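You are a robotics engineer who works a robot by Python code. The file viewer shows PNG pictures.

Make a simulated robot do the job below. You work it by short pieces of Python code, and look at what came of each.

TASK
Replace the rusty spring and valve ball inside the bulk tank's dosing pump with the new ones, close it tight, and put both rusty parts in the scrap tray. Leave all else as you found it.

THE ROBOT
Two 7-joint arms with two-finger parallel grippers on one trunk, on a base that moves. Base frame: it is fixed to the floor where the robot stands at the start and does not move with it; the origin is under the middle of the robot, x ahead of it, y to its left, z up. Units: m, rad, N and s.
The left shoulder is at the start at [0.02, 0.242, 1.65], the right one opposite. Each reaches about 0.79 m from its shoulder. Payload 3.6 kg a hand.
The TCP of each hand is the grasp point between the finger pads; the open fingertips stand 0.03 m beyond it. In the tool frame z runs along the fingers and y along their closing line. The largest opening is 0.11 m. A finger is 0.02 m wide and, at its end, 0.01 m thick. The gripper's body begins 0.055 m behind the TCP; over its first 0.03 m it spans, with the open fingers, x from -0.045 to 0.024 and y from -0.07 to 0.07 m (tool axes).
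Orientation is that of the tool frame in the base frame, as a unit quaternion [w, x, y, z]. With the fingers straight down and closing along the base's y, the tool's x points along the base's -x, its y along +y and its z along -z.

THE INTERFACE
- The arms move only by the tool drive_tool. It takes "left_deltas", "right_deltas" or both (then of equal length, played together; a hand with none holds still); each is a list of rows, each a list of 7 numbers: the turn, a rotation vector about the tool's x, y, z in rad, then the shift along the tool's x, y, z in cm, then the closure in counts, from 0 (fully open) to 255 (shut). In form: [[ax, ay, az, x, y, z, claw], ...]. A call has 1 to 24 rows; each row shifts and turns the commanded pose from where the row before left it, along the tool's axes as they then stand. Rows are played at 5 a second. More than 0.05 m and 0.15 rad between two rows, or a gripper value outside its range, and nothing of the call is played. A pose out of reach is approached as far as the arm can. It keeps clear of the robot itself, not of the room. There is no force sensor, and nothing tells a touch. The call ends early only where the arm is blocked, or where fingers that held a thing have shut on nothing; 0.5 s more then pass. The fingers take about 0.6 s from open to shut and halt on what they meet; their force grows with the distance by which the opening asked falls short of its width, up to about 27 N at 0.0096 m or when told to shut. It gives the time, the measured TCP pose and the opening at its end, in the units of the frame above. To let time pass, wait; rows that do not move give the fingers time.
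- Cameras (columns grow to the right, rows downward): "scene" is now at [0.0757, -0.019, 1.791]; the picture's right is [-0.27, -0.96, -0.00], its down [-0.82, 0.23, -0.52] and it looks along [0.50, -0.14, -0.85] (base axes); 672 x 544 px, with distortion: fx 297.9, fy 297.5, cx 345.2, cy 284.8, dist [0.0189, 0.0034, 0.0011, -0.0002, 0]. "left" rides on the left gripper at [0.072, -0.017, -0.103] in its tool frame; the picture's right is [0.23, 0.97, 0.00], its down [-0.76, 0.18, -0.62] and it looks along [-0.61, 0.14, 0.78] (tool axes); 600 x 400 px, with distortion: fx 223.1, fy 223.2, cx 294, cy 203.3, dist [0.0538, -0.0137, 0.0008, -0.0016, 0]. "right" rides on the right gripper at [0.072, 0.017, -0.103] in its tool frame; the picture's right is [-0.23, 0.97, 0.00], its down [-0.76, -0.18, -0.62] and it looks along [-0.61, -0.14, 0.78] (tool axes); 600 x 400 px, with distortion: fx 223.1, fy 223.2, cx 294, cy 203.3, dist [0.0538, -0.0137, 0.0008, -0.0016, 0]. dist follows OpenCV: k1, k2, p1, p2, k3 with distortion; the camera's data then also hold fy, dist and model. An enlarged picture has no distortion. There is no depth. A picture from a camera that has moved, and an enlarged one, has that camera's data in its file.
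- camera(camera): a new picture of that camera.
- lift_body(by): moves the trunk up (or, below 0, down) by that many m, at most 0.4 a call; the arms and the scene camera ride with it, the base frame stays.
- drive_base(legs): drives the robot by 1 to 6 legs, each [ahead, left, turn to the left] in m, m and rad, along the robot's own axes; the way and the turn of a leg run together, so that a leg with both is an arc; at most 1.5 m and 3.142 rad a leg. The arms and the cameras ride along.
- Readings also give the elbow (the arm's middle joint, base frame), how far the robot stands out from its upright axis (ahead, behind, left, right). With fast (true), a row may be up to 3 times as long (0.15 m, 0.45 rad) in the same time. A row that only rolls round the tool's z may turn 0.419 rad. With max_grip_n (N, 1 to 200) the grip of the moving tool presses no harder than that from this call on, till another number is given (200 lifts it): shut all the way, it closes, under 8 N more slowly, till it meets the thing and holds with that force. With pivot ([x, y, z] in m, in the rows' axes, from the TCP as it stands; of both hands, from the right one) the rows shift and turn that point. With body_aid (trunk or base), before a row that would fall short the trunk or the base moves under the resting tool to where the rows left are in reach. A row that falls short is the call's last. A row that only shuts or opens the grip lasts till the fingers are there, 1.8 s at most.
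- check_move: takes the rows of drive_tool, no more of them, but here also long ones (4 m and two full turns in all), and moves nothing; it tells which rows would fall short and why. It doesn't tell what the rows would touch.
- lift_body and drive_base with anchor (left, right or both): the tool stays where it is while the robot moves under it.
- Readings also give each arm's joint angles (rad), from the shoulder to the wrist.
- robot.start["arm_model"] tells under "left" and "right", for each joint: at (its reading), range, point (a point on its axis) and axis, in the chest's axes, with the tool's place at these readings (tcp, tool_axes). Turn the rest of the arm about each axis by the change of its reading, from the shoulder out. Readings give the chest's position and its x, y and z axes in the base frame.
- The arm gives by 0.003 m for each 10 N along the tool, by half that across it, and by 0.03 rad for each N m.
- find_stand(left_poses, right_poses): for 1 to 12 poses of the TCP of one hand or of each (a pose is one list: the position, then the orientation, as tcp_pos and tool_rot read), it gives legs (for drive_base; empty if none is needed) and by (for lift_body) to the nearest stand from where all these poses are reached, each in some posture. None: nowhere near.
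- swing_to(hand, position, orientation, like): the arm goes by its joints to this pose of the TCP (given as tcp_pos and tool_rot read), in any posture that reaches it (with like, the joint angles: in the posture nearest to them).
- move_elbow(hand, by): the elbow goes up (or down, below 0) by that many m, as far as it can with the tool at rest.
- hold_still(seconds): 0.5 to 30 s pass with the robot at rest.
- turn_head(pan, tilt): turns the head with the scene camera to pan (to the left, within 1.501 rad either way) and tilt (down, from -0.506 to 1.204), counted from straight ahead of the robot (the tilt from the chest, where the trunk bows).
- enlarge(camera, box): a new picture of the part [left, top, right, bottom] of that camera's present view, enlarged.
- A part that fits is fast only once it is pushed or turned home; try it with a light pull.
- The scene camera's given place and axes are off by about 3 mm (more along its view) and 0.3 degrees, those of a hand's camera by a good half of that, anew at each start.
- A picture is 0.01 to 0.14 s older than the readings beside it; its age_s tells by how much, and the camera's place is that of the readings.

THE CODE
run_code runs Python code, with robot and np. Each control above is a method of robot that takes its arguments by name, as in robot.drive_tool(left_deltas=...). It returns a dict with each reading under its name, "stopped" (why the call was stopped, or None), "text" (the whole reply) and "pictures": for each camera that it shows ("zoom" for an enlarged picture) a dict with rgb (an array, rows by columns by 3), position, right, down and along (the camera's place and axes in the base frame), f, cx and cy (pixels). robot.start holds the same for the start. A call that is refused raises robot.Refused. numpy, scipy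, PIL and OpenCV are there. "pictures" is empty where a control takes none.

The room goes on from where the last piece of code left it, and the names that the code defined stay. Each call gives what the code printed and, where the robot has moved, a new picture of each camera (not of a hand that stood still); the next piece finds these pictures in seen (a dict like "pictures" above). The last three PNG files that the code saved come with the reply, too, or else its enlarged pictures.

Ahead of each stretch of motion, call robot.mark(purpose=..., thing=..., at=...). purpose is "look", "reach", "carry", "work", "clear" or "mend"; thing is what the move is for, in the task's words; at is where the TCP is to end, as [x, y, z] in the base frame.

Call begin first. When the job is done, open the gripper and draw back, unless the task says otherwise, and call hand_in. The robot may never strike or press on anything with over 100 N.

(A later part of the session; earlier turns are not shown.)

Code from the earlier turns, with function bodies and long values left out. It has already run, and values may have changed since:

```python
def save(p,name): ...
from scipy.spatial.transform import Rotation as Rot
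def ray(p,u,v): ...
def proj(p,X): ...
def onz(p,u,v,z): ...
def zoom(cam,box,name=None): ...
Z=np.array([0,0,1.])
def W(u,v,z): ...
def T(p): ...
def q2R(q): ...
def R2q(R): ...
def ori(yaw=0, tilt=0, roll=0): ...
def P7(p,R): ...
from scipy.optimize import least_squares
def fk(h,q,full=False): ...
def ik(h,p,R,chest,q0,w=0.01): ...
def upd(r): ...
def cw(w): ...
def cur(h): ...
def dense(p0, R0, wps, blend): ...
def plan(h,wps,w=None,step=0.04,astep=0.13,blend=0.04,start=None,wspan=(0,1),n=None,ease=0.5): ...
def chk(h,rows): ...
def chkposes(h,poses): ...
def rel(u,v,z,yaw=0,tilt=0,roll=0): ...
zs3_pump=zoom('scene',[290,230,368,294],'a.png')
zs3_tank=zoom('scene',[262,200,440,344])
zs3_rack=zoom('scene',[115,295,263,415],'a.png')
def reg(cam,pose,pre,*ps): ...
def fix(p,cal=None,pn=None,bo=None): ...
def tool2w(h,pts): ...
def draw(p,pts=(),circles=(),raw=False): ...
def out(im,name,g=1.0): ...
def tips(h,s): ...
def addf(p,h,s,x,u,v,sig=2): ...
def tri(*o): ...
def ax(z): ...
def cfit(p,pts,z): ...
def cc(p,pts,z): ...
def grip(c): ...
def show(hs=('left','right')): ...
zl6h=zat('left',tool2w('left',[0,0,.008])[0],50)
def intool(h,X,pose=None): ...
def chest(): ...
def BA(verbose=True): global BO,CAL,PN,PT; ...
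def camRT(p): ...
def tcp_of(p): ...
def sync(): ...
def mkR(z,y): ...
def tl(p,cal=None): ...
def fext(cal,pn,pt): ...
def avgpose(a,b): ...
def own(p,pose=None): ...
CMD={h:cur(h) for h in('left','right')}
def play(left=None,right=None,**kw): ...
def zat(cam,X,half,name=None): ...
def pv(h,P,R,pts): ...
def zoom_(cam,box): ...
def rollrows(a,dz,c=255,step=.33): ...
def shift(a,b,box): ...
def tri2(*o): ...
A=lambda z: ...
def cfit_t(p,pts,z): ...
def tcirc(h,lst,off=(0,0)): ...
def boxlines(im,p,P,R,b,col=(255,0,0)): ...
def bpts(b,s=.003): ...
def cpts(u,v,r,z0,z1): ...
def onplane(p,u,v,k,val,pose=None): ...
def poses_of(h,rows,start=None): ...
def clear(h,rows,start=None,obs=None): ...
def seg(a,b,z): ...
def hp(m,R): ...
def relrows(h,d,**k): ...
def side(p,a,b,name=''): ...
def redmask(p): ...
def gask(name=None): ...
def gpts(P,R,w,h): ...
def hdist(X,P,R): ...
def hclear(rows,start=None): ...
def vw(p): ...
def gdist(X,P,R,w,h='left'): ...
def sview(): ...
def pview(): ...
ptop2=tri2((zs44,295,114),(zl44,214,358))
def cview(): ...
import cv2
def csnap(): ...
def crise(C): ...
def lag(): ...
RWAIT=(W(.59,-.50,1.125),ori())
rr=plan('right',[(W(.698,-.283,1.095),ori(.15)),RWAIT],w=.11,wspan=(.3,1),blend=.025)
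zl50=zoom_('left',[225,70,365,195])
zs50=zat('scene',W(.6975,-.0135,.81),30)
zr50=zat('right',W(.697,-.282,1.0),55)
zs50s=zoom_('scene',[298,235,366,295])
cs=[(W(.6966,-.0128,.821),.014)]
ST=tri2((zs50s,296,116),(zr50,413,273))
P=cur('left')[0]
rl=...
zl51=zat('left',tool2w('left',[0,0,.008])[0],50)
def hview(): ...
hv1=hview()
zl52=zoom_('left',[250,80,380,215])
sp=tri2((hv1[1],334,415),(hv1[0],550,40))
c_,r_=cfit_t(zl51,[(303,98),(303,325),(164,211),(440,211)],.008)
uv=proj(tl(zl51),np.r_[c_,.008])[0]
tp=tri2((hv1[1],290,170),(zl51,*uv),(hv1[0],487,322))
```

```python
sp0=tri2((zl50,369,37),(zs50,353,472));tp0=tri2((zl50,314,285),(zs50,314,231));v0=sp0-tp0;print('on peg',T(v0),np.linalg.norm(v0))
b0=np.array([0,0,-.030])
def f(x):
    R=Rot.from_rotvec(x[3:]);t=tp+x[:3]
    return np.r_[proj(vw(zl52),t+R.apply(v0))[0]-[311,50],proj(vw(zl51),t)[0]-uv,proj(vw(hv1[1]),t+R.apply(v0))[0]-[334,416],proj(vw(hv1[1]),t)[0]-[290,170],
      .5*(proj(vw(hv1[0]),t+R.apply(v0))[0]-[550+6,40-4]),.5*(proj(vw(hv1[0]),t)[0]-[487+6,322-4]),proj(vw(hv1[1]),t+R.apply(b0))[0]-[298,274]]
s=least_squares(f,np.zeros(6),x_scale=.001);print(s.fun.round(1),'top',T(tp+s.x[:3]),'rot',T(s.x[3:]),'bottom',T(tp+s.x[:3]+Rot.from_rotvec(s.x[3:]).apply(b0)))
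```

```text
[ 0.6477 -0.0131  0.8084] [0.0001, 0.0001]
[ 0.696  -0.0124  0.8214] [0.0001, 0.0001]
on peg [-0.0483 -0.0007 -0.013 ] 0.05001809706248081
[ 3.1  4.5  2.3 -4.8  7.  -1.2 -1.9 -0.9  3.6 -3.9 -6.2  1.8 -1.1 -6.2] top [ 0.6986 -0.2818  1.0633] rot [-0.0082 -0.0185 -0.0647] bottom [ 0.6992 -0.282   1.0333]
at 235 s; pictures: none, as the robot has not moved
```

```python
HB=W(.6989,-.282,1.0333);dR=Rot.from_rotvec(W(.004,.02,.075));P,R=cur('left');hb_t=R.inv().apply(HB-P);Rn=dR*R
def hpose(z,u=.6985,v=-.2815): return (W(u,v,z)-Rn.apply(hb_t),Rn)
def zlag(h='left'): return cur(h)[0][2]-CMD[h][0][2]
l0=zlag()
robot.mark(purpose='work',thing='dosing pump head',at=list(hpose(.996)[0]))
play(left=plan('left',[hpose(1.029),hpose(1.008)],step=.005,astep=.05,blend=.001));print('bottom',T(tool2w('left',hb_t)[0]),'give mm',1000*(zlag()-l0))
hv2=hview();zl53=zoom_('left',[250,80,380,215]);out([draw(zl52),draw(zl53)],'b.png',.55)
```

```text
left at [ 0.6975 -0.2811  1.0521] meas-cmd mm [-1.9 -3.2  9.2] mrad [ 0. -6. -2.]
bottom [ 0.698 -0.281  1.014] give mm 6.037680214897145
at 236 s; pictures: scene, left, a.png, b.png
```

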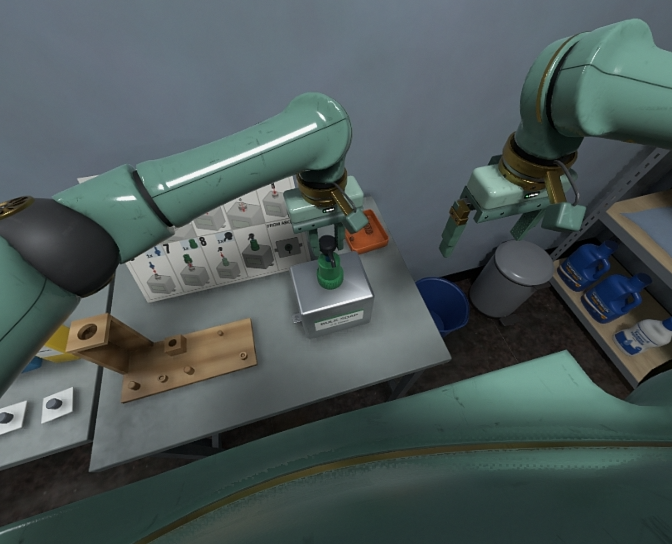

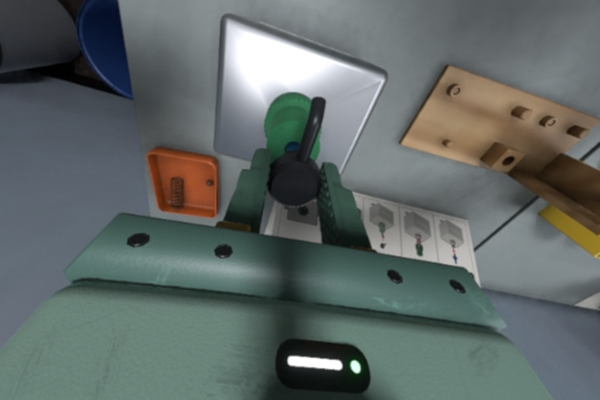

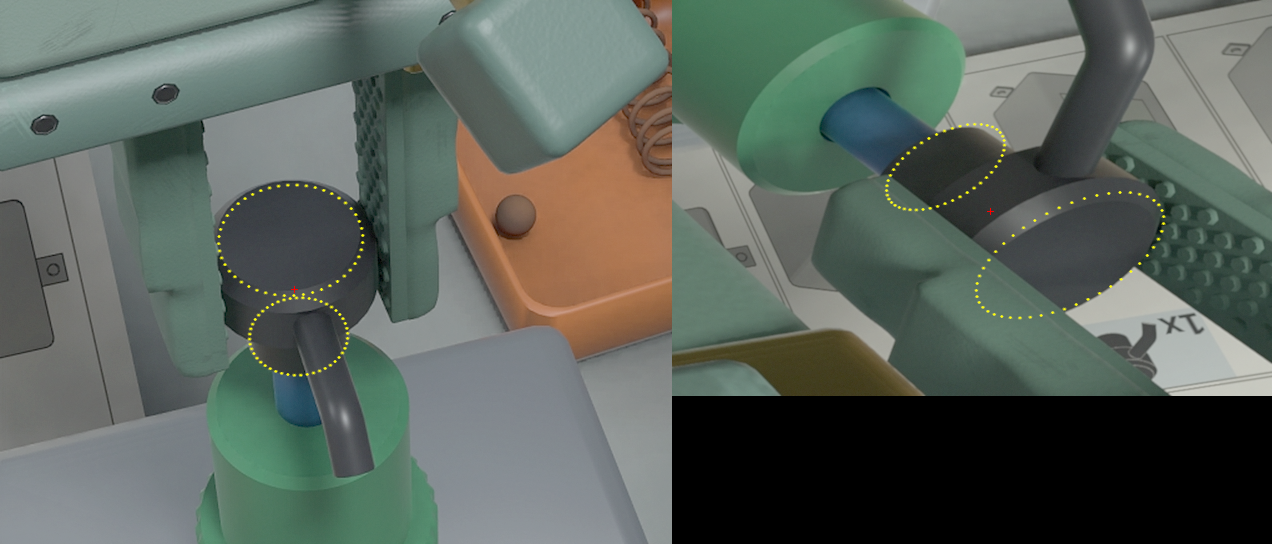

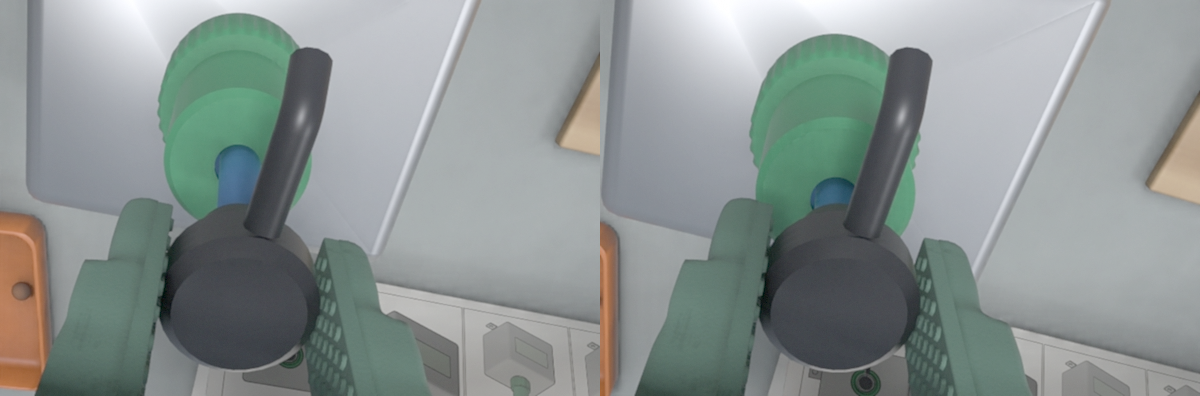

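```python
def hsnap(): return zoom_('right',[470,130,590,210]),zoom_('scene',[305,228,355,278]),zoom_('left',[250,80,380,215])
def tshift(a,b,box):
    f=lambda p:cv2.GaussianBlur(np.log(np.asarray(p['rgb']).astype(np.float32).mean(2)+10),(0,0),1.2)
    l,t,r_,b_=box;m=cv2.matchTemplate(f(b),f(a)[t:b_,l:r_],cv2.TM_CCOEFF_NORMED);y,x=np.unravel_index(m.argmax(),m.shape)
    sp=lambda v:(v[0]-v[2])/(2*(v[0]-2*v[1]+v[2]))
    return np.array([x-l+sp(m[y,x-1:x+2]),y-t+sp(m[y-1:y+2,x])])
F0=hsnap();XS=W(.652,-.283,1.031);us=proj(vw(F0[0]),XS)[0];kk=proj(vw(F0[0]),XS+.001*Z)[0]-us;uc=proj(vw(F0[0]),W(.68,-.275,.99))[0];print(us,uc,kk)
bx=lambda u:(int(u[0]-45),int(max(u[1]-35,12)),int(u[0]+45),int(u[1]+35))
z_cmd0=CMD['left'][0][2]
def hrise(F):
    s=tshift(F0[0],F[0],bx(us))-tshift(F0[0],F[0],bx(uc));print('cmd mm',round(1000*(CMD['left'][0][2]-z_cmd0),1),'head rise mm',round(s@kk/(kk@kk),2),s,'give',round(1000*(zlag()-l0),1),'slip px',tshift(F0[2],F[2],(170,230,310,370)))
play(left=relrows('left',-.003*Z,step=.003));F1=hsnap();hrise(F1)
play(left=relrows('left',.0115*Z,step=.004));F2=hsnap();hrise(F2)
out([draw(F1[0]),draw(F2[0])],'a.png',.6)
```

```text
[379.6991  56.0499] [208.9361  86.9789] [4.6958 2.3151]
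   left at [ 0.6973 -0.2813  1.0518] meas-cmd mm [-2.  -3.3 11.9] mrad [-1. -8. -2.]
cmd mm -3.0 head rise mm -0.56 [-2.8934 -0.7164] give 8.8 slip px [ 0.0457 -0.0393]
   left at [ 0.6982 -0.2808  1.053 ] meas-cmd mm [-1.2 -2.8  1.6] mrad [ 3. -2. -2.]
cmd mm 8.5 head rise mm 1.16 [4.7382 4.0649] give -1.5 slip px [-0.0093 -0.0247]
at 238 s; pictures: scene, a.png
```

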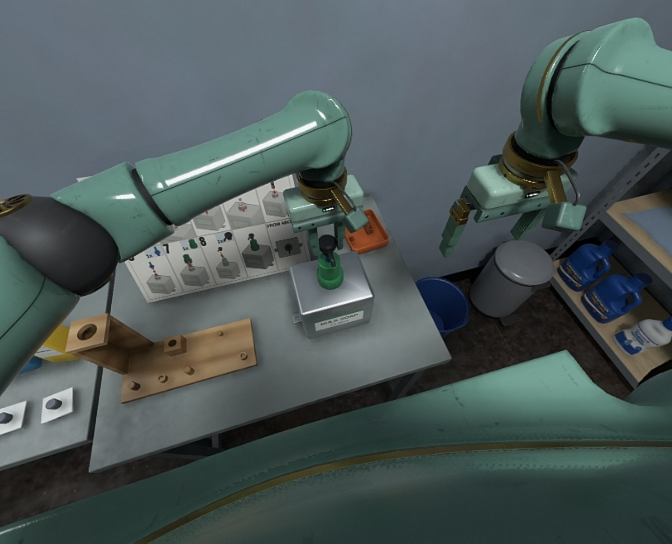

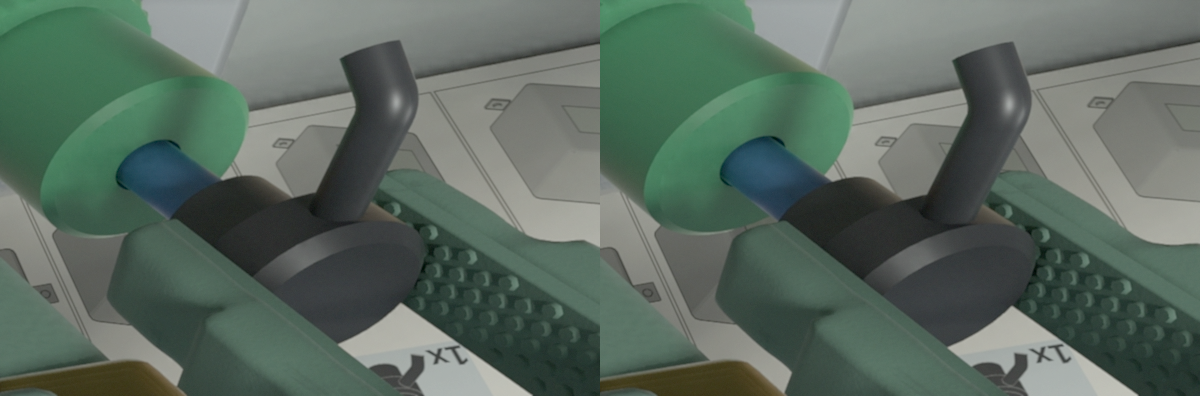

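```python
play(left=relrows('left',.0015*Z,step=.003));F3=hsnap();hrise(F3)
print('scene',tshift(F2[1],F3[1],(230,130,400,260))-tshift(F2[1],F3[1],(200,400,450,520)))
out([draw(F2[1]),draw(F3[1])],'a.png',.6)
```

```text
left at [ 0.6974 -0.2813  1.0523] meas-cmd mm [-1.9 -3.3 -0.6] mrad [ 3. -4. -2.]
cmd mm 10.0 head rise mm 1.43 [7.5335 1.62  ] give -3.8 slip px [-0.0321 -0.0255]
scene [1.5972 0.1791]
at 239 s; pictures: scene, a.png
```

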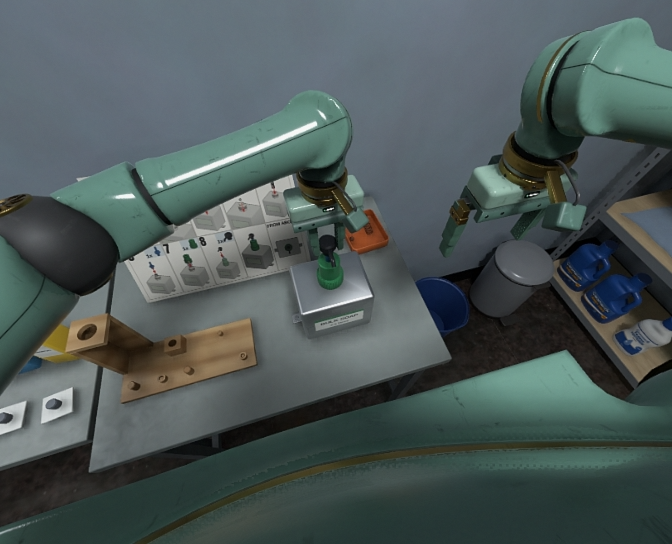

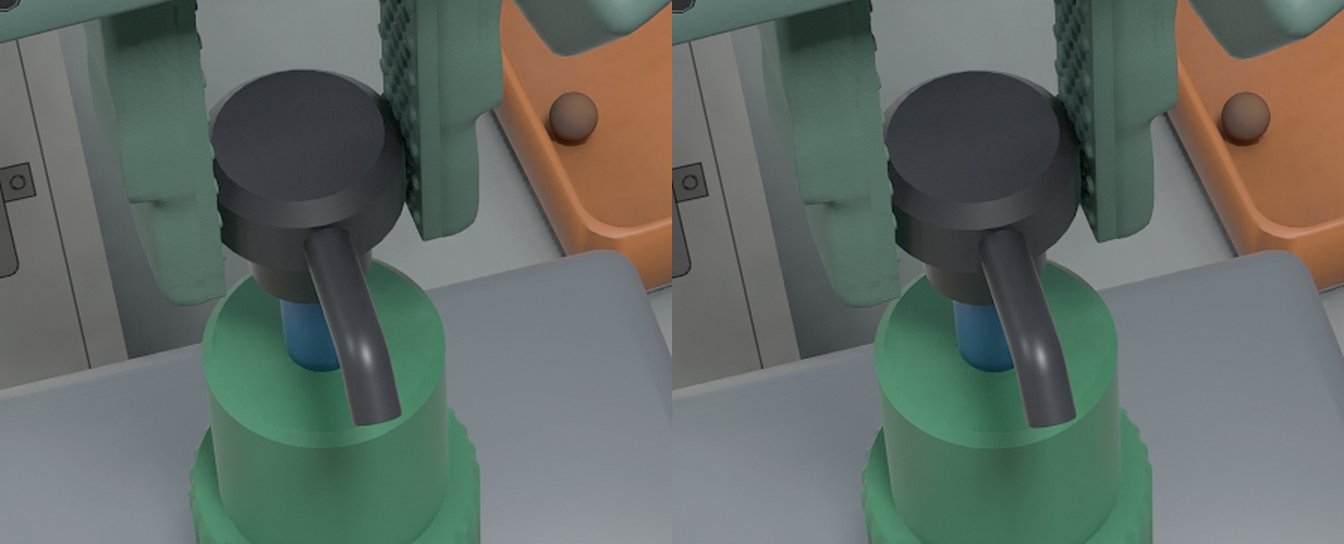

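```python
LW=(W(.58,.02,1.12),ori())
robot.mark(purpose='clear',thing='dosing pump head',at=list(LW[0]))
play(left=relrows('left',-.005*Z,step=.004)+grip(cw(.06)))
play(left=plan('left',[(W(.698,-.281,1.125),ori(.05)),LW],w=.11,wspan=(.3,1),blend=.025));show()
ze=zoom_('scene',[290,230,368,294]);zt=zoom_('scene',[262,200,440,344]);zk=zoom_('scene',[115,295,263,415]);zre=zat('right',W(.69,-.282,1.0),70)
out([draw(zs3_pump),draw(ze)],'a.png',.7);out([draw(zs3_tank),draw(zt)],'b.png',.8);out([draw(zs3_rack),draw(zk),draw(vw(zre),[PT['spout']],[(PT['head'],.014),(PT['ctop'],.0195)],raw=True)],'c.png',.7)
```

```text
left at [ 0.698  -0.2805  1.0508] meas-cmd mm [-1.3 -2.5  2.9] mrad [ 2. -1. -2.]
   left at [0.5784 0.0203 1.1196] meas-cmd mm [-2.4 -2.2  3. ] mrad [-0.  3.  4.]
left uvz [0.5784 0.0203 1.1196] z [-0.0038 -0.0023 -1.    ] y [-0.0064  1.     -0.0023] w 0.1098 q [1.386, 1.03, -1.316, 2.379, 2.229, -2.086, 2.039] roll [5.585, -1.047]
right uvz [ 0.5899 -0.4994  1.1248] z [ 0.0083  0.0014 -1.    ] y [-0.0022  1.      0.0014] w 0.1099 q [1.297, 1.267, -1.199, 2.34, 2.224, -2.056, 1.749] roll [1.222, -5.236]
t 242.5 stopped None chest [ 0.2831 -0.2059  1.3136]
at 242 s; pictures: scene, left, a.png, b.png, c.png
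```

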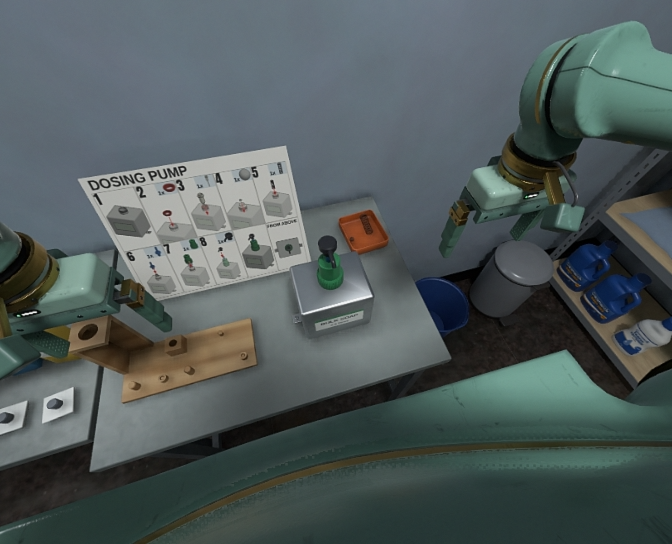

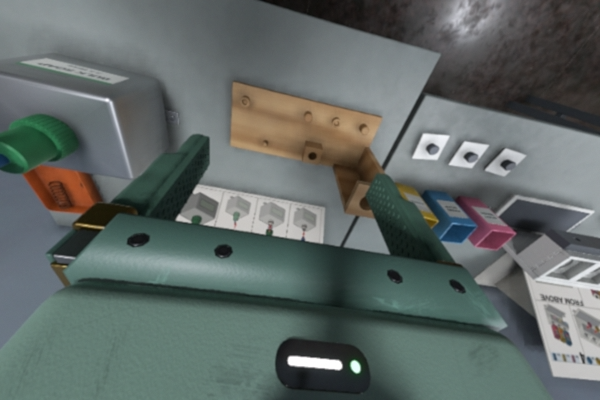

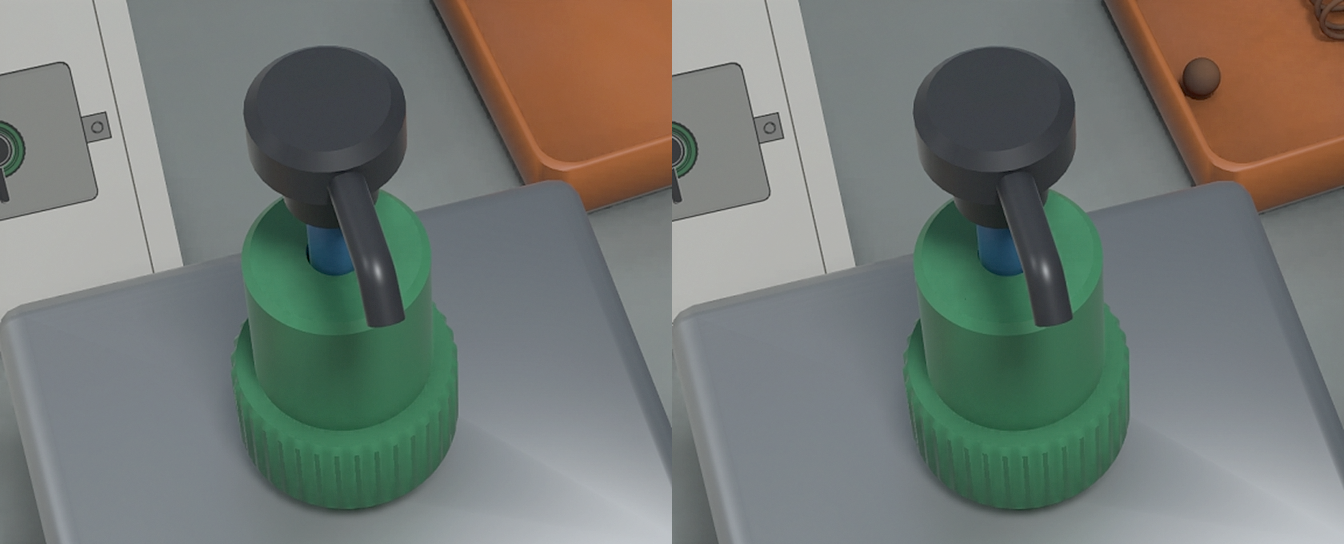

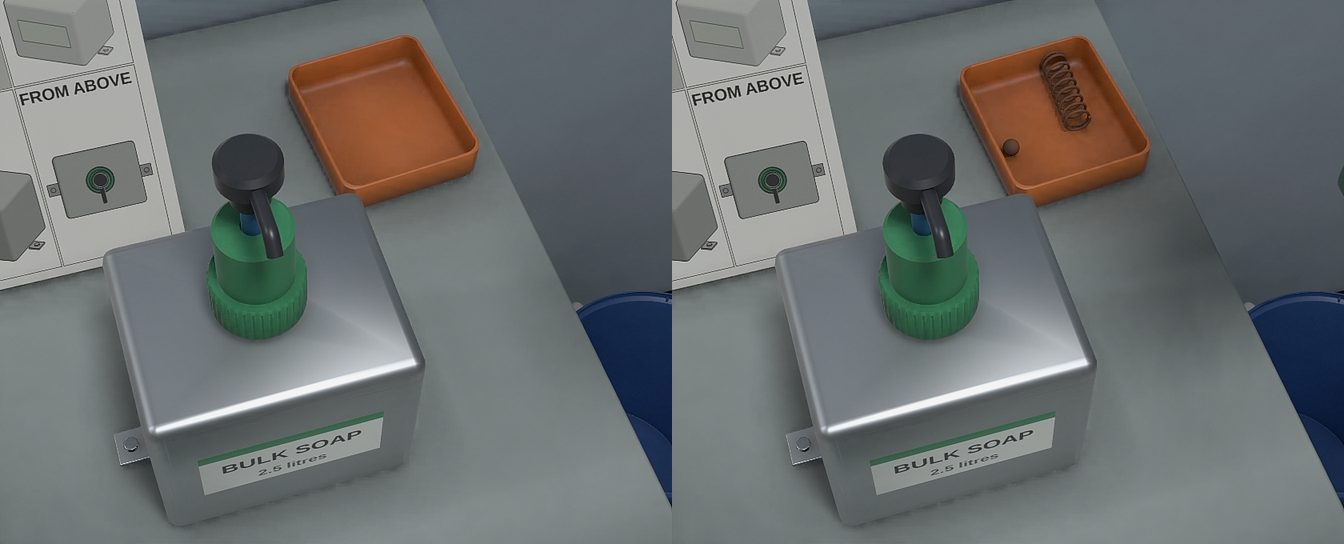

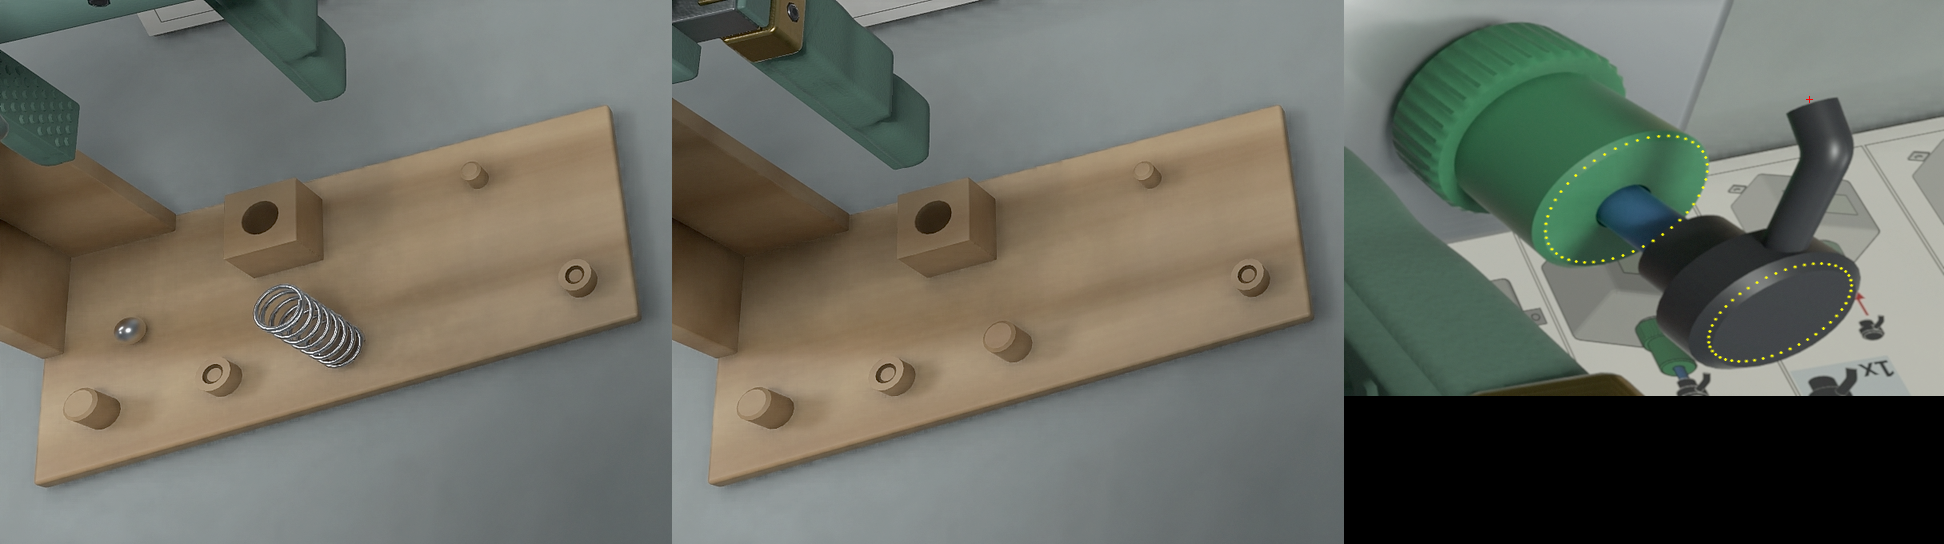

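Request:
hand_in()

```text
Handed in.
```

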